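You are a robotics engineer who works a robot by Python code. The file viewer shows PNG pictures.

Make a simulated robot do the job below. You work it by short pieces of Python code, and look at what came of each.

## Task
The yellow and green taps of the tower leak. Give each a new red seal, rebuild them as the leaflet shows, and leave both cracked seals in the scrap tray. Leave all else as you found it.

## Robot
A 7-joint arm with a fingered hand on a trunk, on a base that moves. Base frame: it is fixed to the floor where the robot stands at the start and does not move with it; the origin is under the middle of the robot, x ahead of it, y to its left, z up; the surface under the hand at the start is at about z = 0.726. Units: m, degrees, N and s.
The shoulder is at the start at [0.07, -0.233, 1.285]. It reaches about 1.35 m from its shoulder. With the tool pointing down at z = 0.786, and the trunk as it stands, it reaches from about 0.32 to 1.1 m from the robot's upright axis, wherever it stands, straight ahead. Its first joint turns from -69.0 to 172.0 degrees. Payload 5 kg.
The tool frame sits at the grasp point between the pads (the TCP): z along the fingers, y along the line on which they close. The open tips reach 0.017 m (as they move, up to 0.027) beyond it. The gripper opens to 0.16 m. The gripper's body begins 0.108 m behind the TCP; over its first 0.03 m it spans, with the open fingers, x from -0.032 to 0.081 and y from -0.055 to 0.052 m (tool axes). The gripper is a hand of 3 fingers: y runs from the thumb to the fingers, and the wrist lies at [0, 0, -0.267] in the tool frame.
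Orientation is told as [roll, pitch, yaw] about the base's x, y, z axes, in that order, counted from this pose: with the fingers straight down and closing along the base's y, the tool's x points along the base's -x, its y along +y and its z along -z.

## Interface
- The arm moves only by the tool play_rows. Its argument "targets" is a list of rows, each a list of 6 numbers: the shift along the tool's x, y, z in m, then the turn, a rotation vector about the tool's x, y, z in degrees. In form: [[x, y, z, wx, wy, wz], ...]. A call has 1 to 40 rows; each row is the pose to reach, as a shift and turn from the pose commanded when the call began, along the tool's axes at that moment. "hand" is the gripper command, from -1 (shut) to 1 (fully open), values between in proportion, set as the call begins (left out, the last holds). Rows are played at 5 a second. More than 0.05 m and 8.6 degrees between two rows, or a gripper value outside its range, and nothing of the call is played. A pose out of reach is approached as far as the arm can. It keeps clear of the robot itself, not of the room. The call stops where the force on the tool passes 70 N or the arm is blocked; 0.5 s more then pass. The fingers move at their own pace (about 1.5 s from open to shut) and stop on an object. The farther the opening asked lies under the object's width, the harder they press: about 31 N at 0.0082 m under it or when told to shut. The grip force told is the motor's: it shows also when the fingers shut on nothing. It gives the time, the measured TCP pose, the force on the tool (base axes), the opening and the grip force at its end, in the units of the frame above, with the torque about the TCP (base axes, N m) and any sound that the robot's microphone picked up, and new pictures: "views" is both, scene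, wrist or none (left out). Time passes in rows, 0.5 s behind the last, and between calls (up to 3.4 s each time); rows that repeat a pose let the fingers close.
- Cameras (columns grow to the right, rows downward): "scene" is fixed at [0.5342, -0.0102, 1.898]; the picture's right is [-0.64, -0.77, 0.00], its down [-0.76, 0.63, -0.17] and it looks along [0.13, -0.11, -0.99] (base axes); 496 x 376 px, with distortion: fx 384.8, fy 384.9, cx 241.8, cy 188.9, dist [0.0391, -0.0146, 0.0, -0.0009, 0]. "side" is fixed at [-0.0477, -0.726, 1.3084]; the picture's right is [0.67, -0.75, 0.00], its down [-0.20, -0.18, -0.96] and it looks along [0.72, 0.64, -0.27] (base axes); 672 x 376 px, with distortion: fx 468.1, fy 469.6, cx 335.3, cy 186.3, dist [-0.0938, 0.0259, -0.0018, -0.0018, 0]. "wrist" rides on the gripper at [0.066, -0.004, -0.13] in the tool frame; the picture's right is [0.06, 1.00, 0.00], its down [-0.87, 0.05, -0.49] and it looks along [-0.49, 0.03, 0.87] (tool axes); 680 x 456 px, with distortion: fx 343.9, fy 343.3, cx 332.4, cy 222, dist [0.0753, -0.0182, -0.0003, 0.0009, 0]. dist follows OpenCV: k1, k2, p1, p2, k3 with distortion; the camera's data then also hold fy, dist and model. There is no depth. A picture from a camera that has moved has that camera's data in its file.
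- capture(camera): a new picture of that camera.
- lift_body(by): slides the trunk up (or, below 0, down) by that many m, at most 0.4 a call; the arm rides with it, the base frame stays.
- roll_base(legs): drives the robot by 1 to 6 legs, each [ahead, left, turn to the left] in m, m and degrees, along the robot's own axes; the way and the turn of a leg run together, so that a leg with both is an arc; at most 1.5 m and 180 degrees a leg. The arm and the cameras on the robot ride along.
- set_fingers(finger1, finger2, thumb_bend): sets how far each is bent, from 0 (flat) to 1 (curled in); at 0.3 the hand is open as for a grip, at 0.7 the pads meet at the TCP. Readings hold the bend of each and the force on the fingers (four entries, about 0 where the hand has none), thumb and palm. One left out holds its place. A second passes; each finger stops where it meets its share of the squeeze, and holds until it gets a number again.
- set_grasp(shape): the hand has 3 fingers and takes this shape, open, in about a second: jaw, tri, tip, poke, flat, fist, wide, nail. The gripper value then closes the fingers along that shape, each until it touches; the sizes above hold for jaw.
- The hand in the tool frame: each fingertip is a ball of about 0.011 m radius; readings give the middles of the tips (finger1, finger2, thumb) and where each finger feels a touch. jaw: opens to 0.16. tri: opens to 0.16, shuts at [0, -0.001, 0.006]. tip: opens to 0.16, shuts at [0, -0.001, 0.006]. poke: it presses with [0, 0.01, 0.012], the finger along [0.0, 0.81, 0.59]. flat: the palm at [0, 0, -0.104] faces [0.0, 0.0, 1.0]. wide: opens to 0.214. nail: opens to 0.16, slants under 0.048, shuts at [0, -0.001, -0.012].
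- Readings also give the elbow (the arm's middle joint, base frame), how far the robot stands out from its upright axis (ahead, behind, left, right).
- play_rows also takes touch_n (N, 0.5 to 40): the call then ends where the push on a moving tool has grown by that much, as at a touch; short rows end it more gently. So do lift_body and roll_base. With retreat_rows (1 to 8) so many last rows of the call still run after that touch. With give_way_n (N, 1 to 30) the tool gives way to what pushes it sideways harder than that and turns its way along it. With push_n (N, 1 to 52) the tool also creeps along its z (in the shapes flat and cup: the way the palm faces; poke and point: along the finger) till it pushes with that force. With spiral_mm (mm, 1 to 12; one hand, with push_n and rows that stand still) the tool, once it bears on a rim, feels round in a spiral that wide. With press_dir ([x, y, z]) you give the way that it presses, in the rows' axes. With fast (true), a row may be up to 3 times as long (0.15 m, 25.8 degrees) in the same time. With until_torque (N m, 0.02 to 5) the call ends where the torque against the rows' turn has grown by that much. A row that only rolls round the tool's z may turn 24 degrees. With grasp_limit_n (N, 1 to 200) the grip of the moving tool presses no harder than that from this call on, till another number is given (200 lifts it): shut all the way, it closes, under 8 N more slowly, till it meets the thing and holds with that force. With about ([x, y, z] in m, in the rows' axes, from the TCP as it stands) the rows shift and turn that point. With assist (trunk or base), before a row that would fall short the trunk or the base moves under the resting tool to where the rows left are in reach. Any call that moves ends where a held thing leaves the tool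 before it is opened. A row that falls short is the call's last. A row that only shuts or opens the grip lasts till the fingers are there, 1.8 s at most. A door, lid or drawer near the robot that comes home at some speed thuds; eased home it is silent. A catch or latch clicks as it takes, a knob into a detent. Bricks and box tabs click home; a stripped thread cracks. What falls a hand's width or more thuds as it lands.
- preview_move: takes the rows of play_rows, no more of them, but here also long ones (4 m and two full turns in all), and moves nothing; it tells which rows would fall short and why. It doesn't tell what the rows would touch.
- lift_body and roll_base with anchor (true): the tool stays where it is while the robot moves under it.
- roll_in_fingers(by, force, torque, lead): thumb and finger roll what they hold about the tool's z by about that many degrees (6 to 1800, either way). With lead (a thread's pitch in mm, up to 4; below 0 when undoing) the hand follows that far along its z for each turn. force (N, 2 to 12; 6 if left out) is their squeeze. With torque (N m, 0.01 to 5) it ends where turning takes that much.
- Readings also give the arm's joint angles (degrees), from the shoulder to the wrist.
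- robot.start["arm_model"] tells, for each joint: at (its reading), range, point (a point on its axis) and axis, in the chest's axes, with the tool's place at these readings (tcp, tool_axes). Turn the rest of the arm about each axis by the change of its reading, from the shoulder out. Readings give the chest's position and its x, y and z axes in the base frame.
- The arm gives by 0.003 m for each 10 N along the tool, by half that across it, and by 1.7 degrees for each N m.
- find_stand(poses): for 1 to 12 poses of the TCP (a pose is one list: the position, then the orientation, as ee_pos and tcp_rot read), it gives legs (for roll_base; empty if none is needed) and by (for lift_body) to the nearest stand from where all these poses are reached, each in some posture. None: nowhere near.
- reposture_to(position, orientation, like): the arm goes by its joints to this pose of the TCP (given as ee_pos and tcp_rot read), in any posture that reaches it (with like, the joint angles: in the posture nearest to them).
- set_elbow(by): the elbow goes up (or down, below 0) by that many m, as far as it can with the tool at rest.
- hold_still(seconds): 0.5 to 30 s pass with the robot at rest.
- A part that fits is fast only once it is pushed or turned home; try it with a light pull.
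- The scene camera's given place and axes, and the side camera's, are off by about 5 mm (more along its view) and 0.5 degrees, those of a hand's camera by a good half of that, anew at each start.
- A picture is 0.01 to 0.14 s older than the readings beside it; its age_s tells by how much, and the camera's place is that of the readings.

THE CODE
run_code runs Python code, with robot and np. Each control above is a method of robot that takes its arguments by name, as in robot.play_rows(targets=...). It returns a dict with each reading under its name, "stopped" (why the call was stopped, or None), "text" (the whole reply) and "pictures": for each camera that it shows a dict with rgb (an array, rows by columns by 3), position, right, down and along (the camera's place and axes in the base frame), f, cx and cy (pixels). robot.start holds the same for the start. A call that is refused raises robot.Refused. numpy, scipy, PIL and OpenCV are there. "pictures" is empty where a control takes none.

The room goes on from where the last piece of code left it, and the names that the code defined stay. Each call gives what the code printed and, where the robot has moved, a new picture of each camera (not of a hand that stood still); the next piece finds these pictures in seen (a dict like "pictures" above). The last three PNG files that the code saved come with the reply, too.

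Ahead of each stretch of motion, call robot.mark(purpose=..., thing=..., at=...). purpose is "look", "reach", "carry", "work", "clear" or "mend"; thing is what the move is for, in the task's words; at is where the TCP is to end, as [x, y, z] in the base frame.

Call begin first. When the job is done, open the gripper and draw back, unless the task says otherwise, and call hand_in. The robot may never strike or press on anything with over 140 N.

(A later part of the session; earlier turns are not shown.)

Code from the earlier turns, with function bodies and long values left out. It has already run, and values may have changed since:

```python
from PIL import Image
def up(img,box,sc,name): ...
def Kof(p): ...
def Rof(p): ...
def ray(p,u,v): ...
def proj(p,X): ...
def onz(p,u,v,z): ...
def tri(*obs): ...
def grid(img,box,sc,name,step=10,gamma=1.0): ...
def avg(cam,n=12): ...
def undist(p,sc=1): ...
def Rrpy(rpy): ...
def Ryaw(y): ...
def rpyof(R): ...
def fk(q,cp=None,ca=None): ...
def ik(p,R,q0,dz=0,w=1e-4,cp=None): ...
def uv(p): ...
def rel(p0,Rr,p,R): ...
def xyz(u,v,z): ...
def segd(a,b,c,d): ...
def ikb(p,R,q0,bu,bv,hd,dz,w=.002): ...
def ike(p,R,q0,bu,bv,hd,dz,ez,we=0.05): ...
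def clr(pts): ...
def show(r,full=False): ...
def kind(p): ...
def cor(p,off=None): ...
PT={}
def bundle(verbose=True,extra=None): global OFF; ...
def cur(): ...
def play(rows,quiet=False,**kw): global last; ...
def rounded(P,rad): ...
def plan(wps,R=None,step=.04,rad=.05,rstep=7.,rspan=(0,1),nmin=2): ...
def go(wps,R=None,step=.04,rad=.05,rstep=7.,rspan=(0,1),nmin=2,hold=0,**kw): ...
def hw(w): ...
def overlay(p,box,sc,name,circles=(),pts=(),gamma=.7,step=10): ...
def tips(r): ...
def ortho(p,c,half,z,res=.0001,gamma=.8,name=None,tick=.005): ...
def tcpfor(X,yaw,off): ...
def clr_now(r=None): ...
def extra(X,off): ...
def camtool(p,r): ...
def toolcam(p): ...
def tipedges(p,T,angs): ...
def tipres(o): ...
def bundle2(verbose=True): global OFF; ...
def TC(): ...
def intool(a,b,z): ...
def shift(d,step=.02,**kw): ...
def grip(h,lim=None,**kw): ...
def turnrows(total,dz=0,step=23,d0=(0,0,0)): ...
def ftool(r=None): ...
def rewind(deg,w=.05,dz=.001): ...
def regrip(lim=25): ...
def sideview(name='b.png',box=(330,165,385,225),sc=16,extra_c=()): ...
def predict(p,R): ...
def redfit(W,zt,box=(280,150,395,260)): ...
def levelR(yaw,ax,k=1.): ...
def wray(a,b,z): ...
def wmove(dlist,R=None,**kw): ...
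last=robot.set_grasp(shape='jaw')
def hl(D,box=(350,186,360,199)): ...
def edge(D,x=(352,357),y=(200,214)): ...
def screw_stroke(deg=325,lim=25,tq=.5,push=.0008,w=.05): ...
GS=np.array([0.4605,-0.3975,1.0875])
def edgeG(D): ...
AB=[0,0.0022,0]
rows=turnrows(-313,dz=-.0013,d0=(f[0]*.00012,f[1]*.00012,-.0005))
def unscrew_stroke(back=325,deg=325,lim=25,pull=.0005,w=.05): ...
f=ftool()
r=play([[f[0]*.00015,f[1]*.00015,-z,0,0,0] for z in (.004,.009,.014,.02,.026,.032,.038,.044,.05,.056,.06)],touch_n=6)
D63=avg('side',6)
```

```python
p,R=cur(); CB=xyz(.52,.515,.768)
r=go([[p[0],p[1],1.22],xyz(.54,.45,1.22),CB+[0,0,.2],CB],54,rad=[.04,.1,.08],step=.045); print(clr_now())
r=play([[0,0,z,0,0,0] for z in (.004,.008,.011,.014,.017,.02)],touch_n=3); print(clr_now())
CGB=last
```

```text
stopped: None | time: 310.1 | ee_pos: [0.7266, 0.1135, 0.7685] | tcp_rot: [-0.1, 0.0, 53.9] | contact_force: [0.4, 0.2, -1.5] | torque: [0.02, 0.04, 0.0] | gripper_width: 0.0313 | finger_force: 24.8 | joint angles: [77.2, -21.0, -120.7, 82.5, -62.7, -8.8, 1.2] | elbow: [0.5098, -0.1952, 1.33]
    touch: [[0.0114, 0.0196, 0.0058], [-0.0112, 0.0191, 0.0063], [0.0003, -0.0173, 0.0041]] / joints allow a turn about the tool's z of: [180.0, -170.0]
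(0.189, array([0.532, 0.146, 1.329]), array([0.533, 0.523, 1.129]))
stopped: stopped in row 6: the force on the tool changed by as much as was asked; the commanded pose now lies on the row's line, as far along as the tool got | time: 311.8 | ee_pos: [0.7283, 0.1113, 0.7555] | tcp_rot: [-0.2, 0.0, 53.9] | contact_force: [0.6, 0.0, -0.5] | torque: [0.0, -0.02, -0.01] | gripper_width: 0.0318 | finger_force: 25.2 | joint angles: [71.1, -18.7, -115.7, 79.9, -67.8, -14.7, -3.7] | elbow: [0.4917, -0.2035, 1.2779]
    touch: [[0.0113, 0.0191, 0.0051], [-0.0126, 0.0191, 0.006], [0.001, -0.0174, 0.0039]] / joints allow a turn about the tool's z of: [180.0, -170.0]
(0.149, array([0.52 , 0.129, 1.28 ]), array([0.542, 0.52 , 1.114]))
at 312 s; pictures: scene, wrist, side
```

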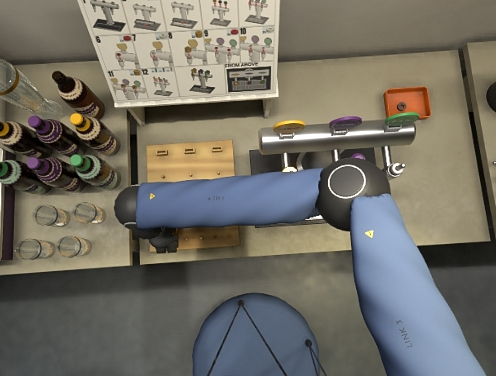

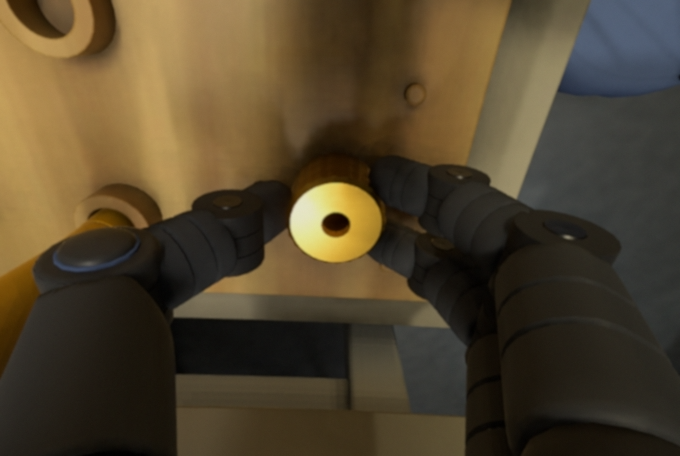

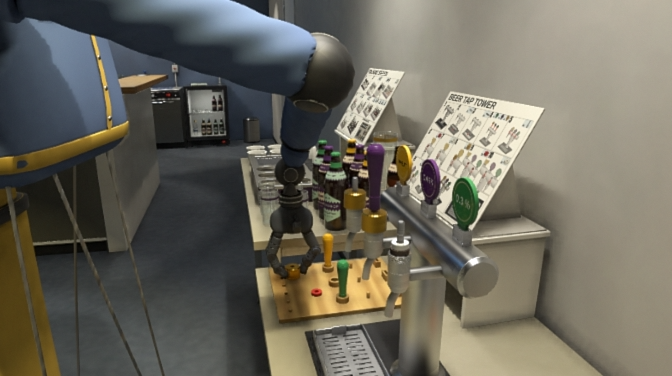

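```python
robot.mark(purpose='clear',thing='green tap collar',at=[0.728,0.111,0.85])
r=play([[0]*6],hand=hw(.044),quiet=True)
p,R=cur(); GT=np.array([0.4625,-0.3970,1.106])
robot.mark(purpose='reach',thing='green tap washer',at=[0.4625,-0.397,1.061])
r=go([p+[0,0,.2],xyz(.54,.42,1.22),[GT[0],GT[1],1.22],GT],54,rad=[.08,.1,.04],step=.045); print(clr_now())
W64=avg('wrist',3); grid(W64['rgb'],(280,110,390,220),9,'a.png',10,.7)
D64=sideview(box=(372,195,428,275),sc=12)
```

```text
stopped: None | time: 319.6 | ee_pos: [0.4608, -0.3989, 1.1058] | tcp_rot: [-0.1, -0.1, 54.0] | contact_force: [0.2, 1.6, -0.1] | torque: [-0.01, -0.03, 0.0] | gripper_width: 0.0444 | finger_force: 0.0 | joint angles: [112.8, 35.1, -120.9, 115.7, -66.7, 9.1, -26.1] | elbow: [0.0775, -0.5024, 1.6312]
    joints allow a turn about the tool's z of: [200.0, -150.0]
(0.3, array([ 0.361, -0.36 ,  1.631]), array([ 0.591, -0.039,  1.471]))
at 320 s; pictures: scene, wrist, side, a.png, b.png
```

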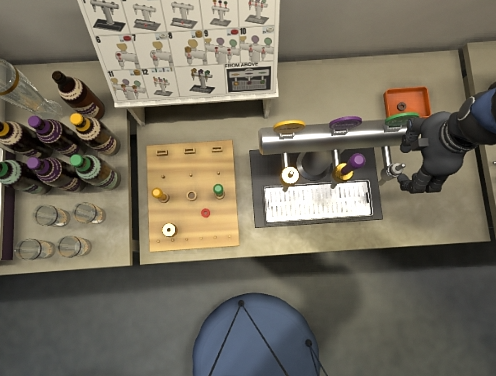

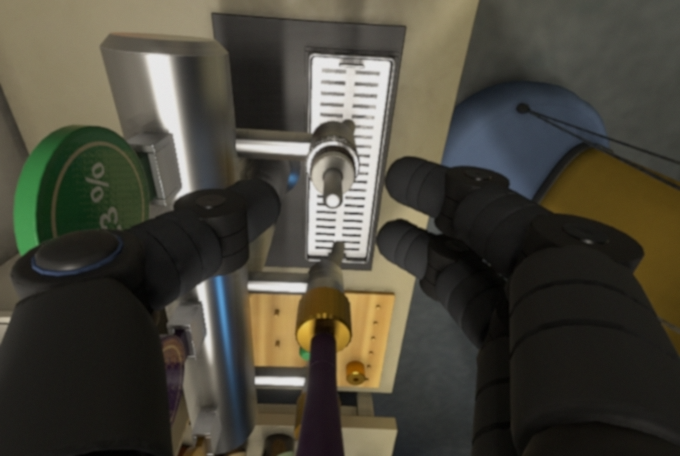

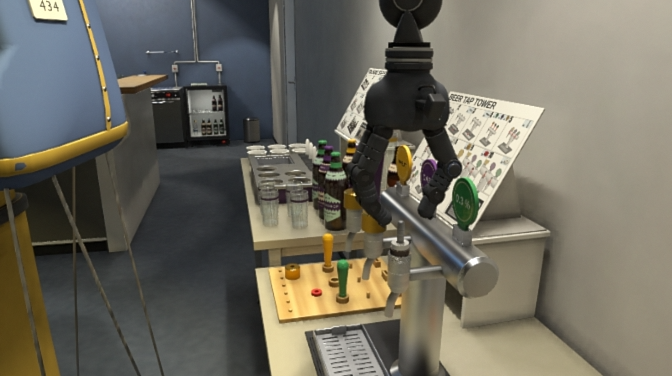

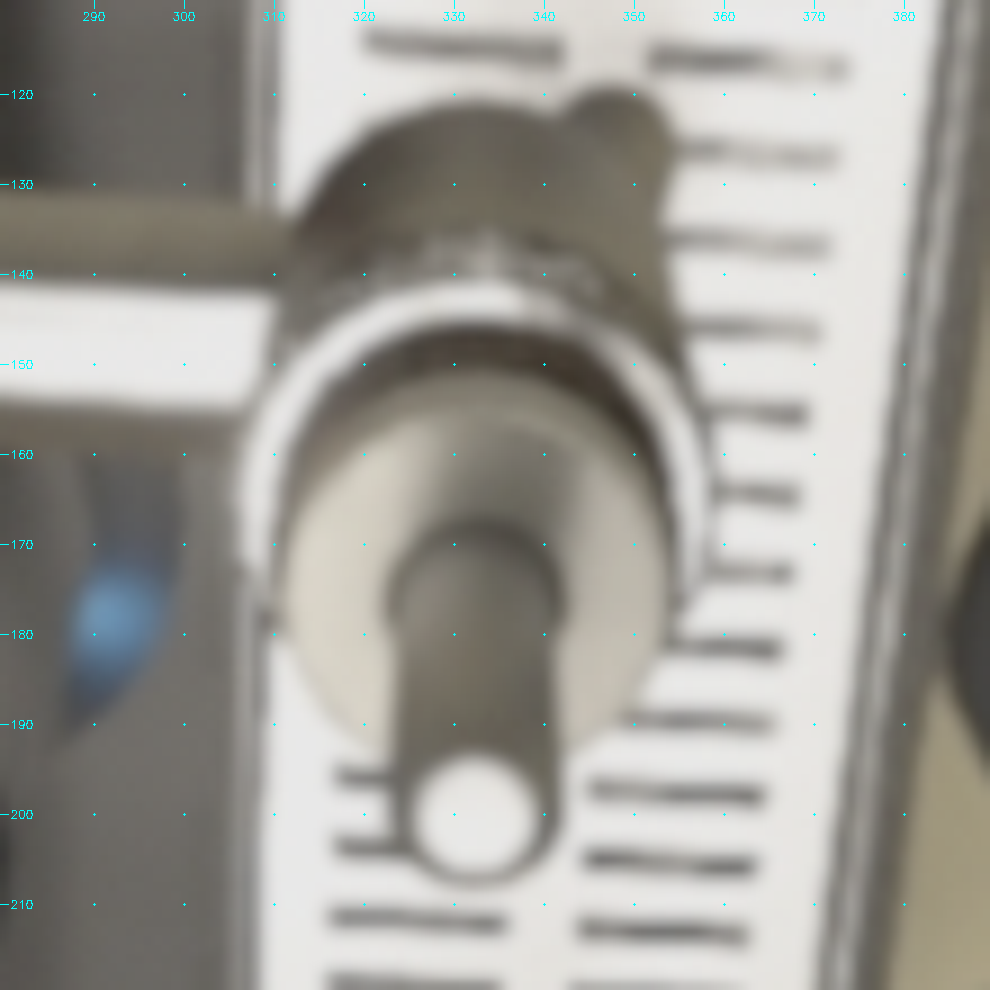

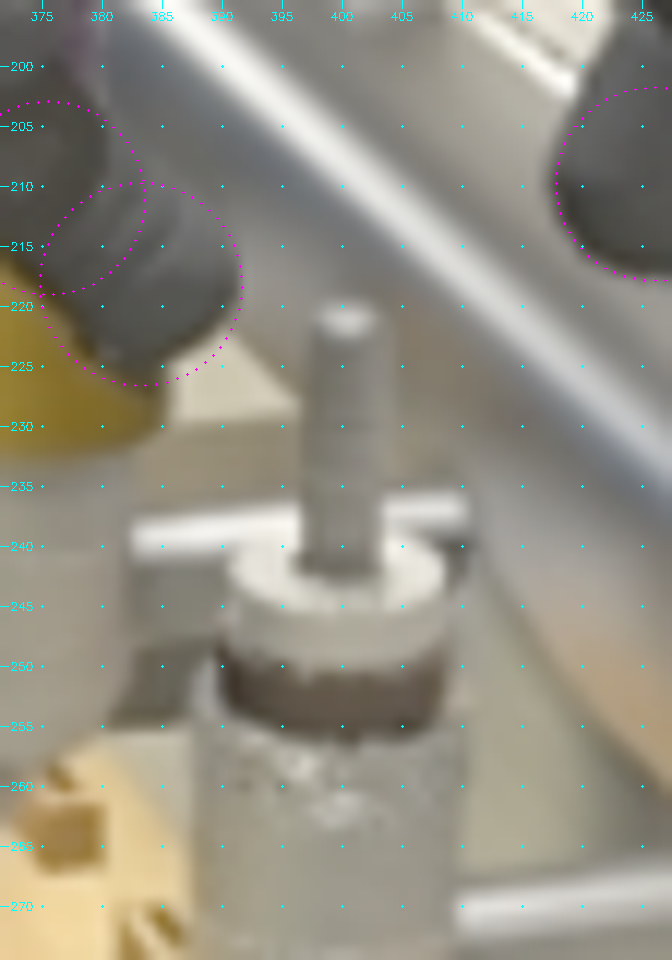

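```python
def zside(D,px,py,X):
    o,d=ray(cor(D),px,py); t=(X[:2]-o[:2])@d[:2]/(d[:2]@d[:2]); return (o+t*d)[2]
zw=zside(D64,399.7,241.7,GS); zs=zside(D64,400.3,221,GS); print(zw,zs)
p,R=cur(); a=intool(332.4,177,p[2]-zw); b=intool(332.3,200.2,p[2]-zs); print(a,b)
c=(a+b)/2; dx,dy=c[0],c[1]-.002; dz=p[2]+.0005-.0055-(zw-.0015); print(dz)
r=play([[dx*.7,dy*.7,dz*.2,0,0,0],[dx,dy,dz*.5,0,0,0],[dx,dy,dz*.8,0,0,0],[dx,dy,dz*.95,0,0,0],[dx,dy,dz,0,0,0]],hand=hw(.028))
W65=avg('wrist',3); grid(W65['rgb'],(280,150,390,270),8,'a.png',10,.7)
D65=sideview(box=(372,210,428,275),sc=14)
```

```text
1.0565291998577795 1.0869313318134355
[-0.003   0.0004  0.0493] [-0.0025  0.0002  0.0189]
0.04577080014222035
stopped: None | time: 321.1 | ee_pos: [0.4639, -0.3972, 1.0599] | tcp_rot: [-0.1, -0.1, 54.0] | contact_force: [-0.3, -0.2, -0.3] | torque: [-0.03, 0.02, -0.01] | gripper_width: 0.0263 | finger_force: 0.1 | joint angles: [108.8, 34.3, -121.7, 114.3, -65.1, 5.6, -26.5] | elbow: [0.0932, -0.5098, 1.5985]
    joints allow a turn about the tool's z of: [200.0, -150.0]
at 321 s; pictures: scene, wrist, side, a.png, b.png
```

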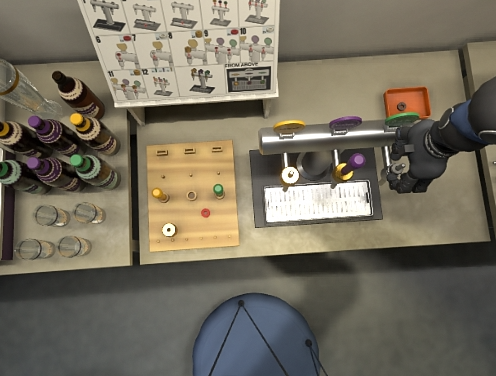

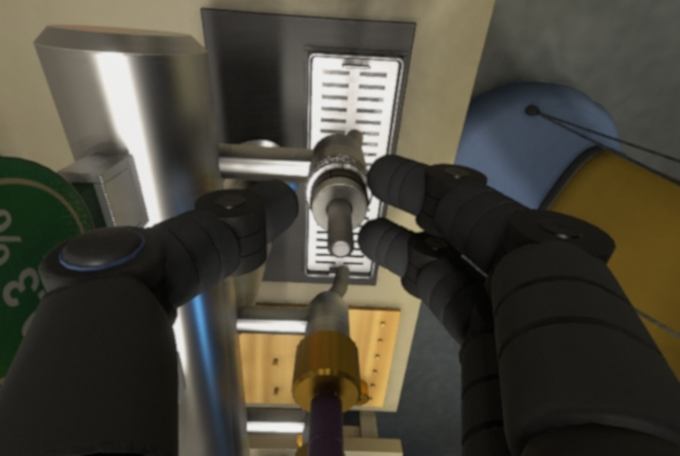

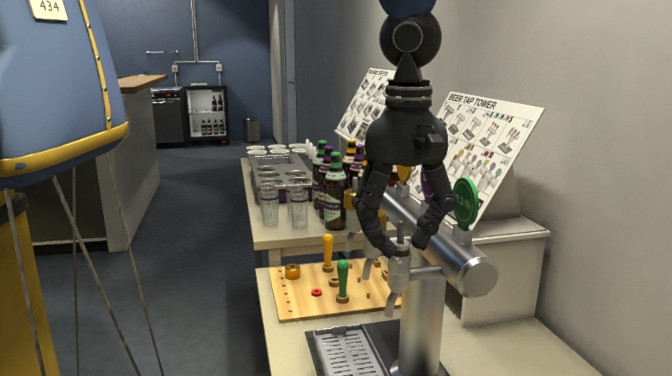

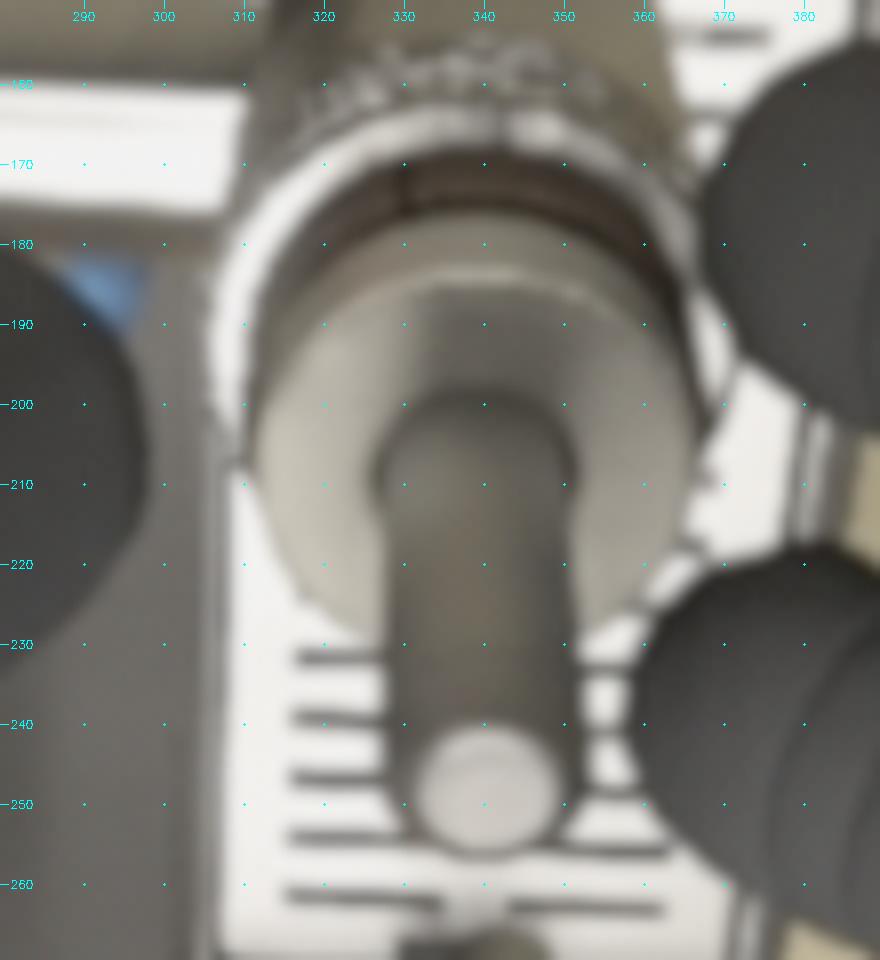

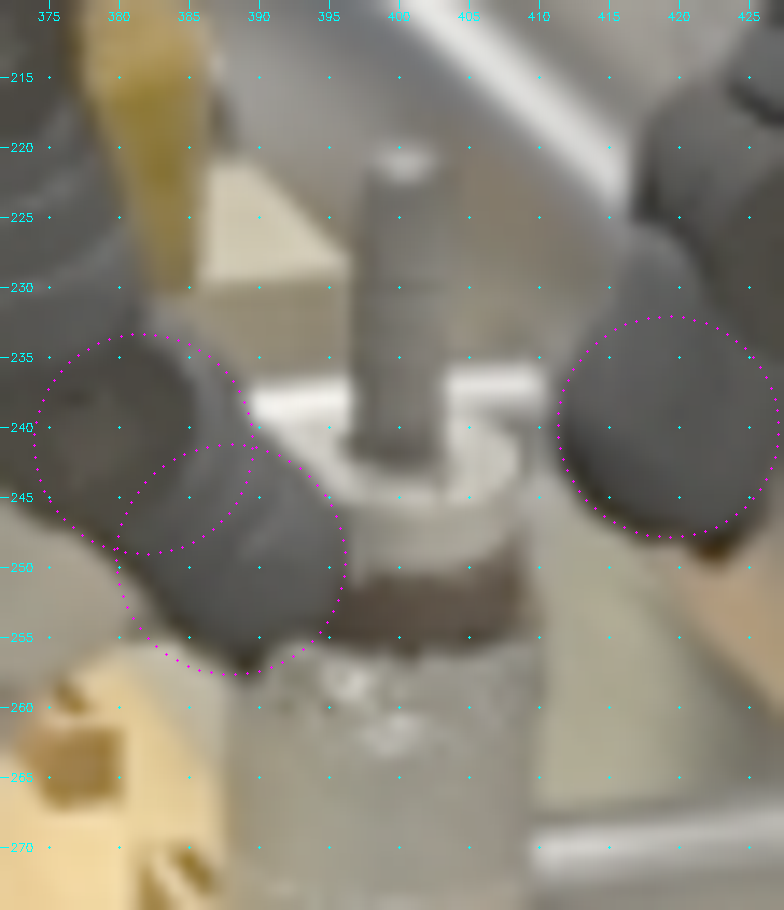

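```python
r=play([[0]*6]*2,hand=-1,grasp_limit_n=7); print(r['finger forces'],r['fingertips'])
robot.mark(purpose='carry',thing='green tap washer',at=[float(x) for x in xyz(.528,.355,.751)])
r=play([[0,0.0005,-z,0,0,0] for z in (.003,.007,.012,.017,.022,.027,.032,.037,.042,.047)],touch_n=4); print(r['finger forces'],r['fingertips'])
W66=avg('wrist',3); grid(W66['rgb'],(280,120,390,260),7,'a.png',10,.7)
D66=sideview(box=(372,195,428,275),sc=12)
```

```text
stopped: None | time: 322.3 | ee_pos: [0.4644, -0.3974, 1.0594] | tcp_rot: [-0.1, -0.1, 54.0] | contact_force: [-0.2, 0.8, 1.1] | torque: [-0.02, 0.0, 0.01] | gripper_width: 0.0117 | finger_force: 7.1 | joint angles: [108.8, 34.2, -121.7, 114.2, -65.1, 5.6, -26.6] | elbow: [0.0932, -0.5098, 1.5985]
    mean force: [-0.43, 0.12, 0.24] / touch: [[0.0103, 0.0112, 0.0068], [-0.0092, 0.0113, 0.0071], [0.0003, -0.0083, 0.0054]] / joints allow a turn about the tool's z of: [200.0, -150.0]
[4.0, 3.5, 0.0, 0.0, 6.5, 0.0] [[0.0156, 0.0176, 0.0057], [-0.0154, 0.0169, 0.0069], [-0.0005, -0.0165, 0.0053]]
stopped: None | time: 324.8 | ee_pos: [0.4654, -0.3977, 1.1078] | tcp_rot: [-0.1, -0.1, 54.0] | contact_force: [0.1, 0.2, 1.0] | torque: [0.02, 0.03, -0.02] | gripper_width: 0.011 | finger_force: 7.6 | joint angles: [112.7, 34.8, -120.3, 115.3, -67.1, 9.4, -26.0] | elbow: [0.0828, -0.5015, 1.6278]
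    touch: [[0.0102, 0.0101, 0.0061], [-0.01, 0.01, 0.0067], [0.0003, -0.0082, 0.0056]] / joints allow a turn about the tool's z of: [200.0, -150.0]
[3.9, 3.7, 0.0, 0.0, 7.3, 0.0] [[0.0159, 0.0173, 0.0065], [-0.0154, 0.0169, 0.0069], [-0.0005, -0.0165, 0.0053]]
at 325 s; pictures: scene, wrist, side, a.png, b.png
```

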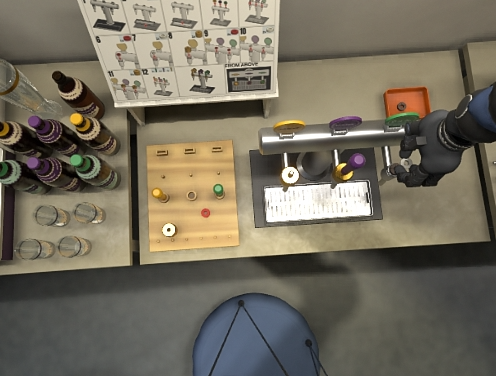

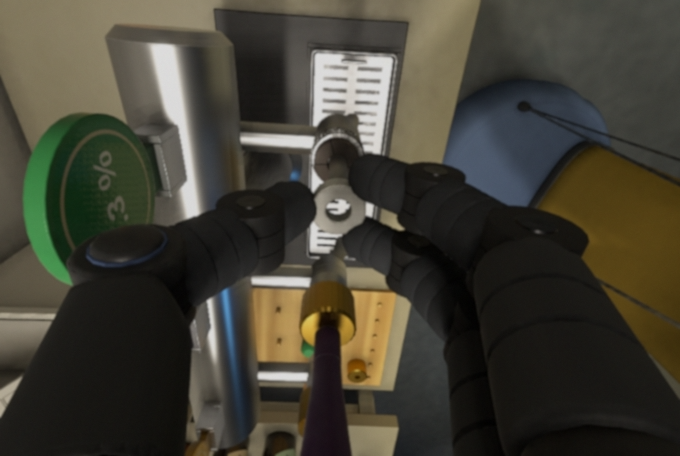

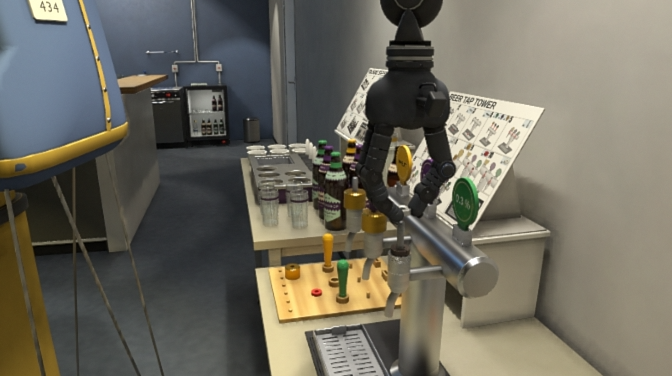

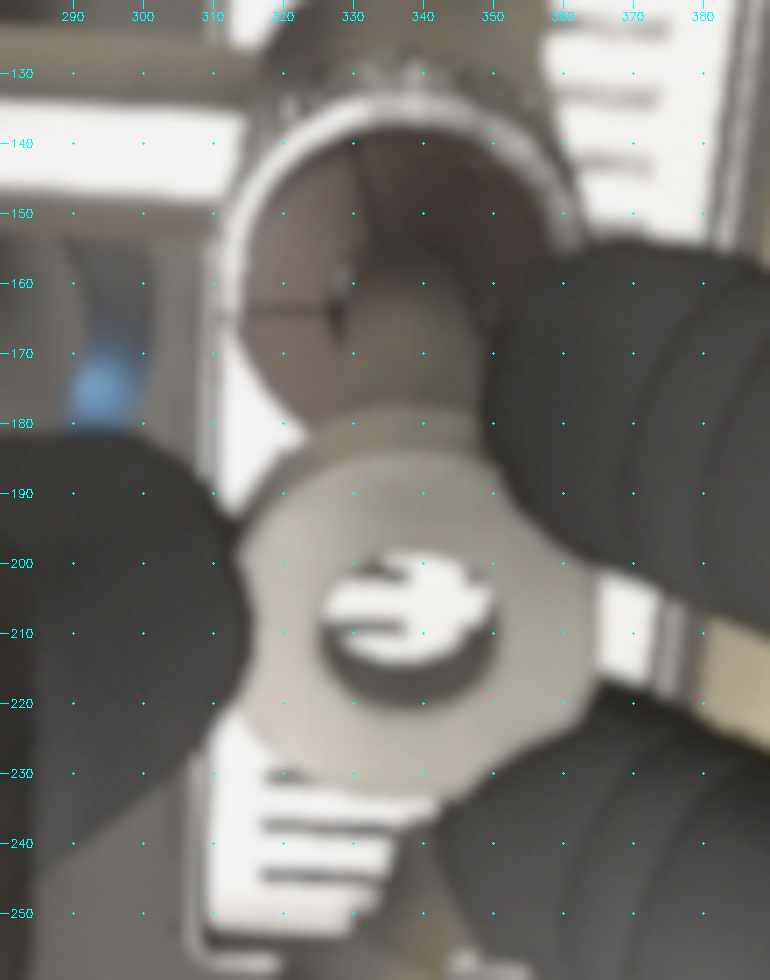

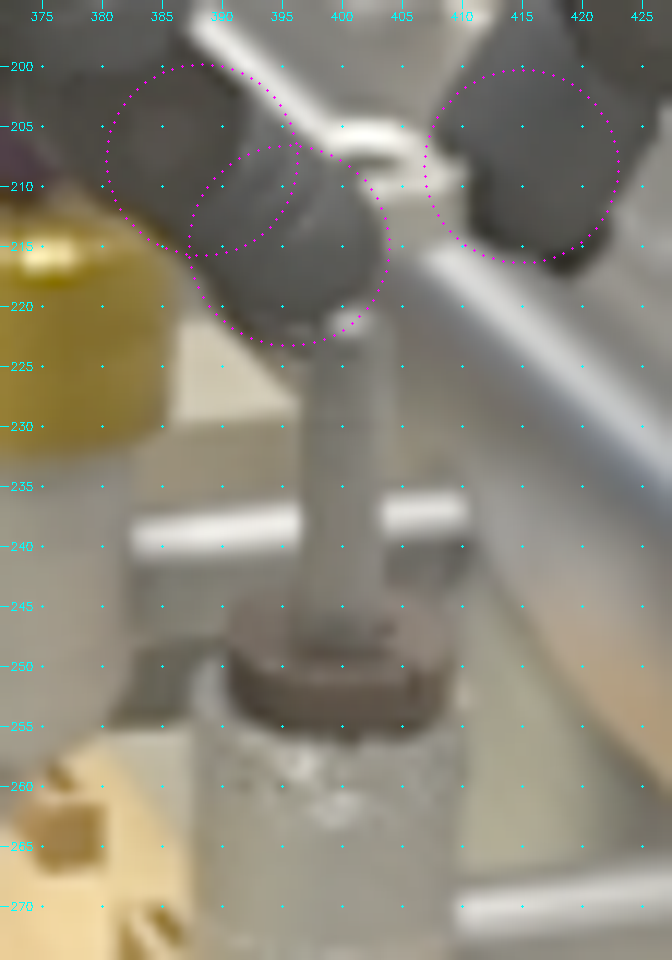

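```python
p,R=cur(); WB=xyz(.532,.356,.763)
r=go([[p[0],p[1],1.215],xyz(.545,.35,1.215),WB+[0,0,.2],WB],54,rad=[.04,.08,.08],step=.045); print(clr_now(),r['finger forces'])
r=play([[0,0,z,0,0,0] for z in (.005,.009,.013,.017)],touch_n=2.5); print(clr_now(),r['finger forces'])
robot.mark(purpose='clear',thing='green tap washer',at=[float(WB[0]),float(WB[1]),0.85])
r=play([[0,0,-.0005,0,0,0]],hand=hw(.031))
W67=avg('wrist',2); grid(W67['rgb'],(280,150,390,260),7,'a.png',10,.6)
```

```text
stopped: None | time: 330.5 | ee_pos: [0.6364, -0.0265, 0.7597] | tcp_rot: [-0.1, -0.1, 54.0] | contact_force: [0.1, -0.5, -0.4] | torque: [0.04, 0.04, 0.02] | gripper_width: 0.011 | finger_force: 5.1 | joint angles: [82.0, -7.2, -126.1, 95.9, -55.9, -11.5, -1.3] | elbow: [0.443, -0.3195, 1.3641]
    touch: [[0.0098, 0.0111, 0.0058], [-0.0095, 0.0125, 0.006], [0.0013, -0.0072, 0.0042]] / joints allow a turn about the tool's z of: [180.0, -180.0]
(0.132, array([0.549, 0.007, 1.364]), array([0.547, 0.357, 1.121])) [5.2, 0.9, 0.0, 0.1, 4.7, 0.0]
stopped: stopped in row 4: the force on the tool changed by as much as was asked; the commanded pose now lies on the row's line, as far along as the tool got | time: 331.9 | ee_pos: [0.6386, -0.0249, 0.7503] | tcp_rot: [-0.1, -0.1, 54.0] | contact_force: [-0.1, -0.5, 0.3] | torque: [0.0, -0.04, 0.0] | gripper_width: 0.0116 | finger_force: 6.0 | joint angles: [80.9, -7.2, -126.1, 94.9, -55.9, -12.0, -2.1] | elbow: [0.4438, -0.3174, 1.3555]
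    touch: [[0.0101, 0.0107, 0.0062], [-0.0114, 0.0123, 0.0078], [0.001, -0.0073, 0.0049]] / joints allow a turn about the tool's z of: [180.0, -180.0]
(0.125, array([0.547, 0.007, 1.354]), array([0.548, 0.358, 1.111])) [5.7, 1.5, 0.0, 0.0, 5.4, 0.1]
stopped: None | time: 333.1 | ee_pos: [0.6385, -0.0251, 0.7505] | tcp_rot: [-0.1, -0.1, 54.0] | contact_force: [0.0, -0.3, -0.2] | torque: [-0.01, -0.01, -0.02] | gripper_width: 0.0311 | finger_force: 0.1 | joint angles: [80.9, -7.2, -126.1, 94.9, -55.9, -12.0, -2.1] | elbow: [0.4438, -0.3174, 1.3555]
    joints allow a turn about the tool's z of: [180.0, -180.0]
at 333 s; pictures: scene, wrist, side, a.png
```

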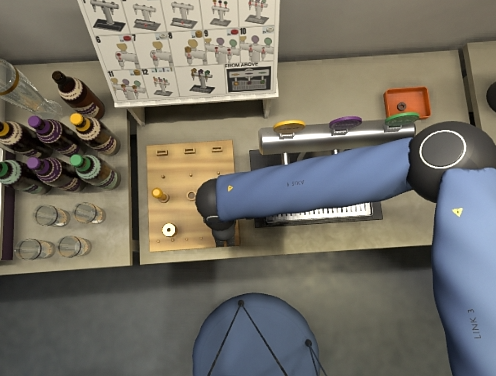

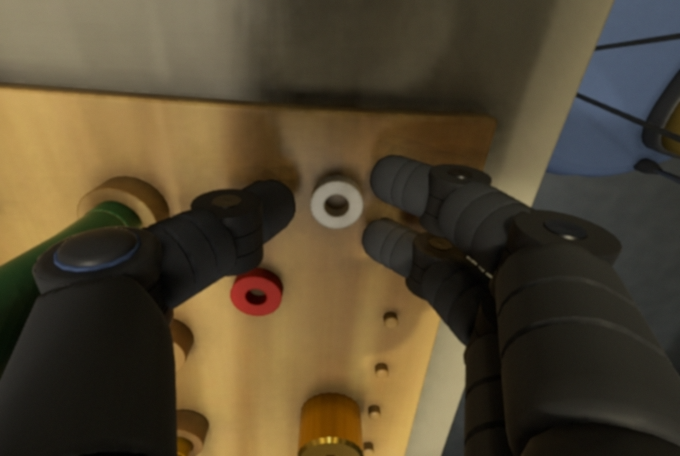

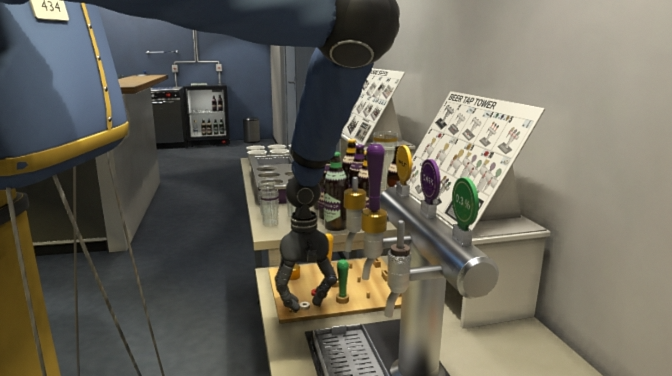

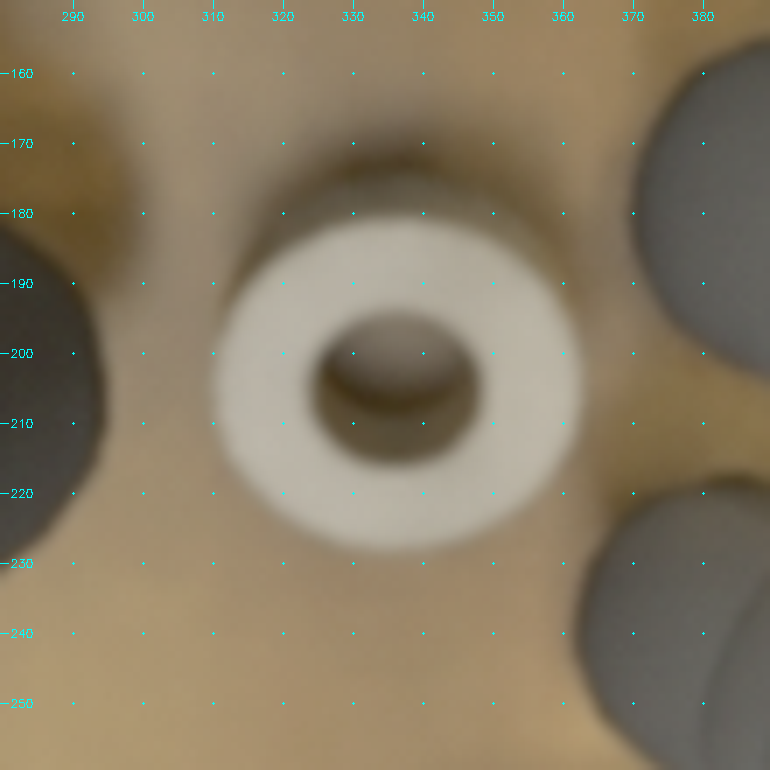

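```python
p,R=cur(); PT['washerG']=p+R@intool(336.3,205,.0092); PT['seal2']=p+R@intool(257,296,.0105); print(uv(PT['washerG']),uv(PT['seal2']))
GT=np.array([0.4638,-0.3972,1.104])
robot.mark(purpose='reach',thing='green tap cracked seal',at=[0.4638,-0.3972,1.054])
r=go([p+[0,0,.2],xyz(.545,.35,1.215),[GT[0],GT[1],1.215],GT],54,rad=[.08,.08,.04],step=.045); print(clr_now())
W68=avg('wrist',3); grid(W68['rgb'],(280,110,390,220),9,'a.png',10,.7)
D68=sideview(box=(372,195,428,275),sc=12)
```

```text
[0.5295 0.3551 0.7413] [0.5671 0.4118 0.7402]
stopped: None | time: 338.7 | ee_pos: [0.4666, -0.3981, 1.1057] | tcp_rot: [0.0, 0.0, 54.0] | contact_force: [-0.3, -0.7, -0.4] | torque: [-0.05, 0.0, 0.01] | gripper_width: 0.0314 | finger_force: 0.1 | joint angles: [111.8, 34.7, -119.8, 114.9, -67.7, 8.9, -26.3] | elbow: [0.084, -0.5047, 1.6256]
    joints allow a turn about the tool's z of: [200.0, -150.0]
(0.298, array([ 0.366, -0.357,  1.624]), array([ 0.595, -0.034,  1.468]))
at 339 s; pictures: scene, wrist, side, a.png, b.png
```

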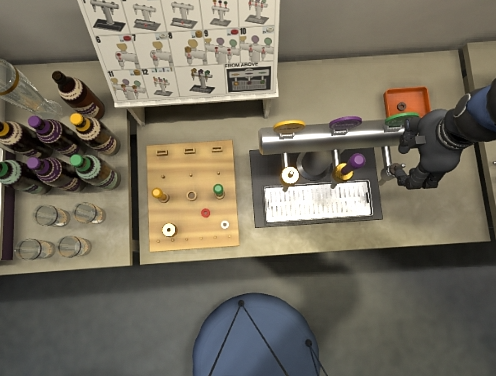

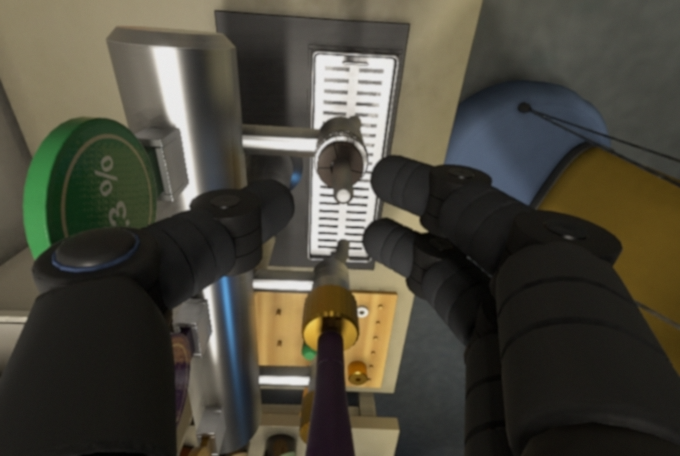

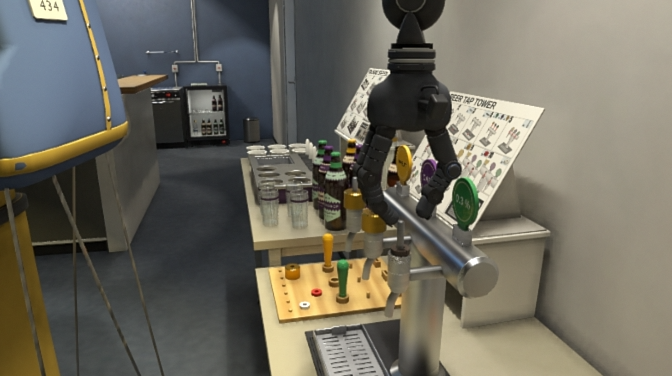

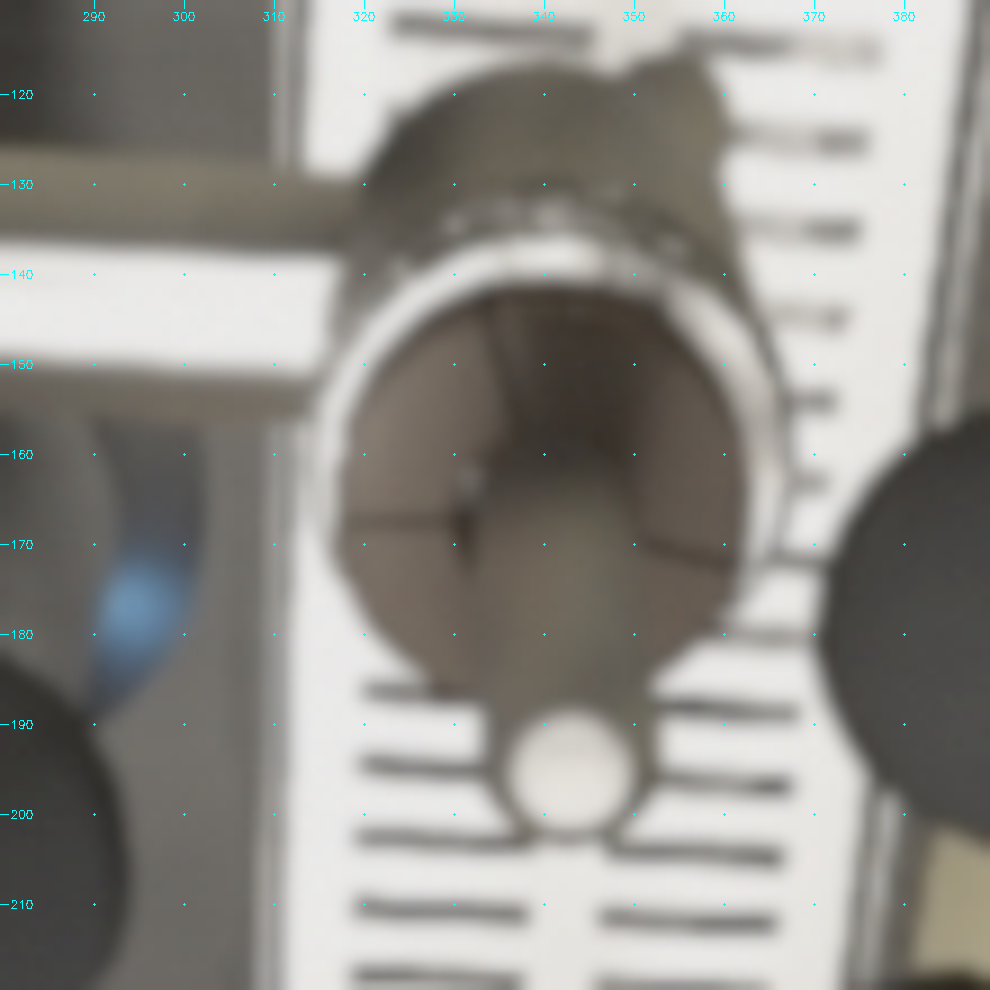

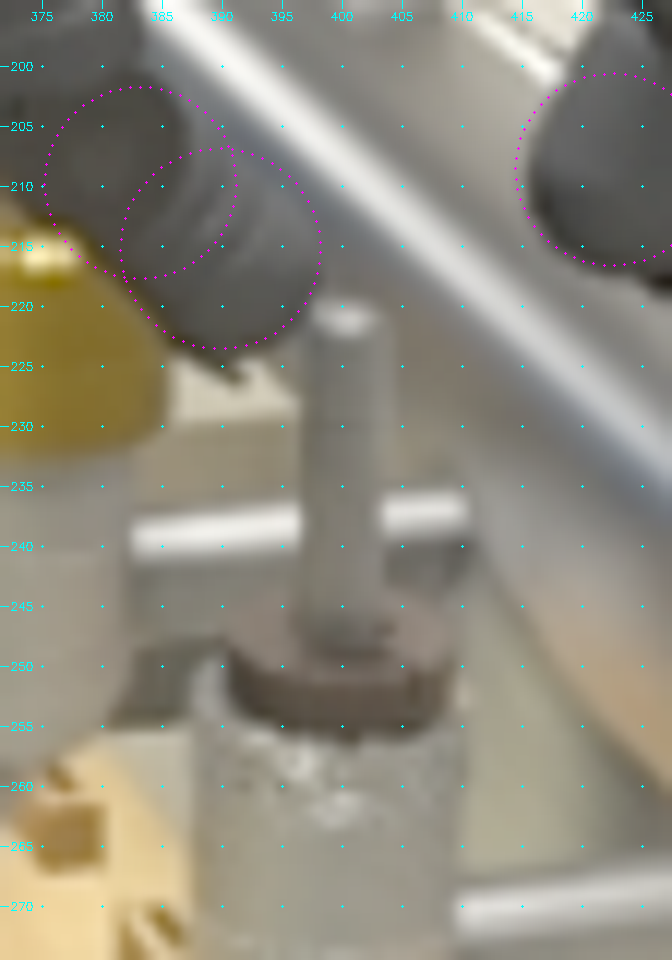

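```python
import inspect
print(cur())
print(PT)
print(last['text'])
```

```text
(array([ 0.4666, -0.3981,  1.1057]), array([[-0.5878, -0.809 ,  0.    ],
       [-0.809 ,  0.5878,  0.    ],
       [ 0.    ,  0.    , -1.    ]]))
{'Ytop': array([ 0.5998, -0.2009,  1.1694]), 'Ptop': array([ 0.53  , -0.2989,  1.169 ]), 'Gtop': array([ 0.4602, -0.3969,  1.1689]), 'Ycol': array([ 0.5995, -0.2009,  1.0598]), 'Pcol': array([ 0.5302, -0.299 ,  1.0606]), 'Gcol': array([ 0.4603, -0.3969,  1.0612]), 'seal1': array([ 0.7901, -0.0931,  0.7412]), 'seal2': array([ 0.7008, -0.0002,  0.7402]), 'ring1': array([ 0.7176, -0.0701,  0.747 ]), 'ring2': array([ 0.7665, -0.001 ,  0.747 ]), 'ring3': array([0.8153, 0.0682, 0.747 ]), 'bFR': array([ 0.5608, -0.0188,  0.7337]), 'bFL': array([0.7153, 0.2007, 0.7337]), 'bBL': array([0.9808, 0.0108, 0.7337]), 'peg2': array([ 0.8194, -0.0388,  0.7447]), 'peg3': array([0.8693, 0.0315, 0.7446]), 'peg1': array([ 0.7704, -0.1081,  0.747 ]), 'Ystem': array([ 0.5993, -0.2011,  1.0867]), 'washerY': array([ 0.6444, -0.0254,  0.7419]), 'washerG': array([ 0.6371, -0.024 ,  0.7413])}
time: 338.7
ee_pos: [0.4666, -0.3981, 1.1057]
tcp_rot: [0.0, 0.0, 54.0]
contact_force: [-0.3, -0.7, -0.4]
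torque: [-0.05, 0.0, 0.01]
gripper_width: 0.0314
finger_force: 0.1
shape: jaw
bend: [0.62, 0.62, 0.62]
finger forces: [0.0, 0.0, 0.0, 0.0, 0.0, 0.0]
fingertips: [[0.0144, 0.0258, 0.0049], [-0.0147, 0.0256, 0.0069], [-0.001, -0.0269, 0.0047]]
joint angles: [111.8, 34.7, -119.8, 114.9, -67.7, 8.9, -26.3]
elbow: [0.084, -0.5047, 1.6256]
joints allow a turn about the tool's z of: [200.0, -150.0]
trunk travel left (down, up): [-0.852, 0.088]
robot x, y, heading: [0.1499, 0.2377, -49.4]
stands out: [0.772, 0.28, 0.28, 0.627]
chest position: [0.1471, 0.2285, 1.4627]
chest axes: [[0.6481, -0.7616, -0.0046], [0.7616, 0.6481, 0.0037], [0.0002, -0.0059, 1.0]]
at 339 s; pictures: none, as the robot has not moved
```

```python
W=avg('wrist',4)
grid(W['rgb'],(280,120,400,250),7,'a.png',step=10,gamma=.7)
Image.fromarray(W['rgb']).save('b.png')
p,R=cur()
print(intool(339.7,166.7,p[2]-1.049), intool(343,195.5,p[2]-1.087))
print(wray(339.7,166.7,1.049), wray(343,195.5,1.087))
print(clr_now())
```

```text
[0.0005 0.0043 0.0567] [0.0004 0.0051 0.0187]
[ 0.4628 -0.396   1.049 ] [ 0.4623 -0.3954  1.087 ]
(0.298, array([ 0.366, -0.357,  1.624]), array([ 0.595, -0.034,  1.468]))
at 339 s; pictures: a.png, b.png
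```

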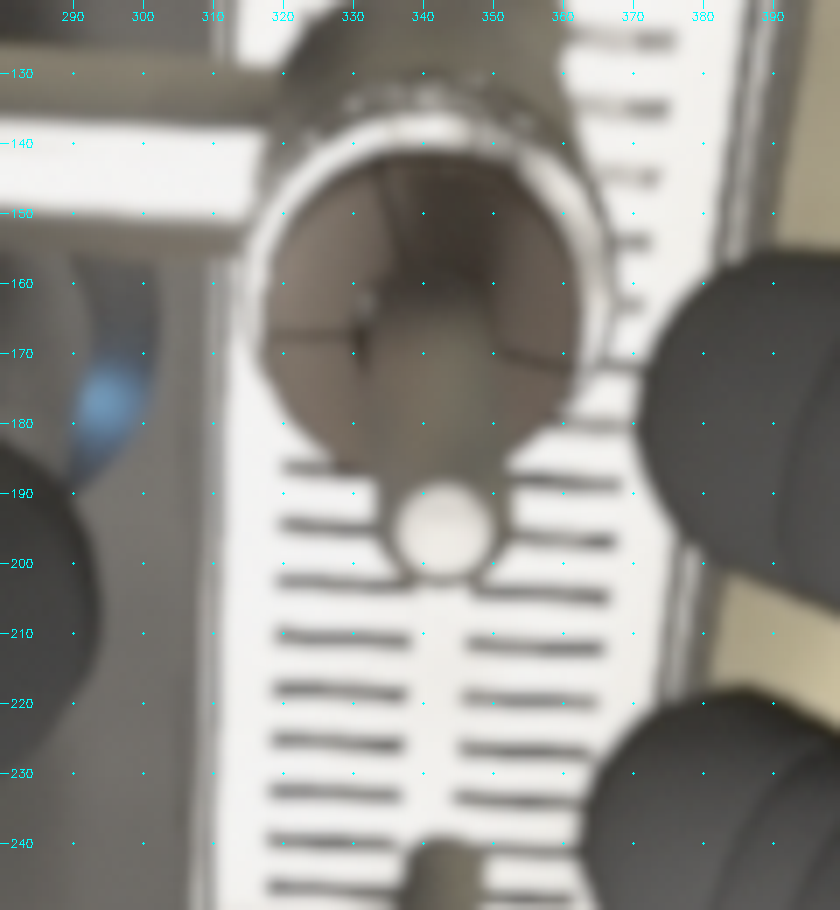

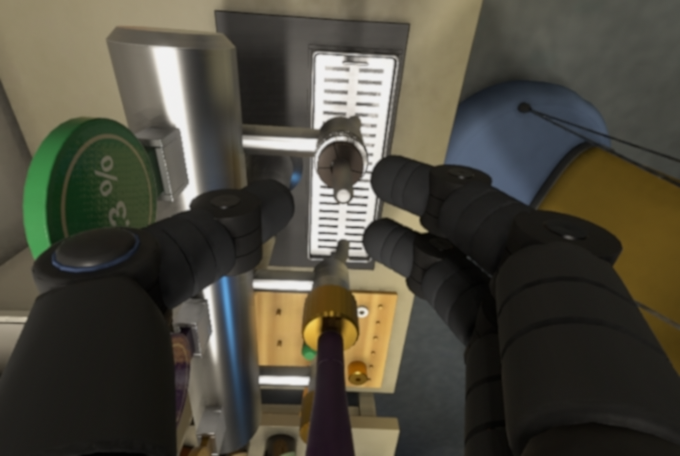

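```python
dx,dy=0.0004,0.0025
r=play([[dx,dy,.012,0,0,0],[dx,dy,.030,0,0,0],[dx,dy,.044,0,0,0],[dx,dy,.051,0,0,0]],hand=hw(.03))
grip(-1,7)
sideview(box=(372,215,428,285),sc=12)
W=avg('wrist',3); grid(W['rgb'],(270,130,410,270),6,'a.png',step=10,gamma=.7)
```

```text
stopped: None | time: 339.9 | ee_pos: [0.4636, -0.3959, 1.0537] | tcp_rot: [0.0, 0.0, 54.0] | contact_force: [-0.5, -0.5, 0.5] | torque: [-0.03, 0.0, 0.0] | gripper_width: 0.0314 | finger_force: 0.1 | joint angles: [108.1, 34.2, -121.5, 114.3, -65.2, 5.0, -26.6] | elbow: [0.0965, -0.5096, 1.5987]
    joints allow a turn about the tool's z of: [200.0, -150.0]
stopped: None | time: 341.2 | ee_pos: [0.4637, -0.396, 1.0538] | tcp_rot: [0.0, 0.0, 54.0] | contact_force: [0.1, -0.3, -0.1] | torque: [0.04, 0.03, 0.01] | gripper_width: 0.017 | finger_force: 7.0 | joint angles: [108.1, 34.2, -121.5, 114.3, -65.2, 5.0, -26.6] | elbow: [0.0965, -0.5096, 1.5987]
    mean force: [-0.16, -0.08, 0.19] / touch: [[0.0107, 0.0126, 0.0051], [-0.0102, 0.0103, 0.0063], [-0.0003, -0.0106, 0.0051]] / joints allow a turn about the tool's z of: [200.0, -150.0]
    [2.8, 2.7, 0.0, 0.0, 5.8, 0.0] [[0.0151, 0.0189, 0.0068], [-0.0152, 0.0178, 0.0066], [0.0006, -0.0191, 0.0037]]
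at 341 s; pictures: scene, wrist, side, b.png, a.png
```

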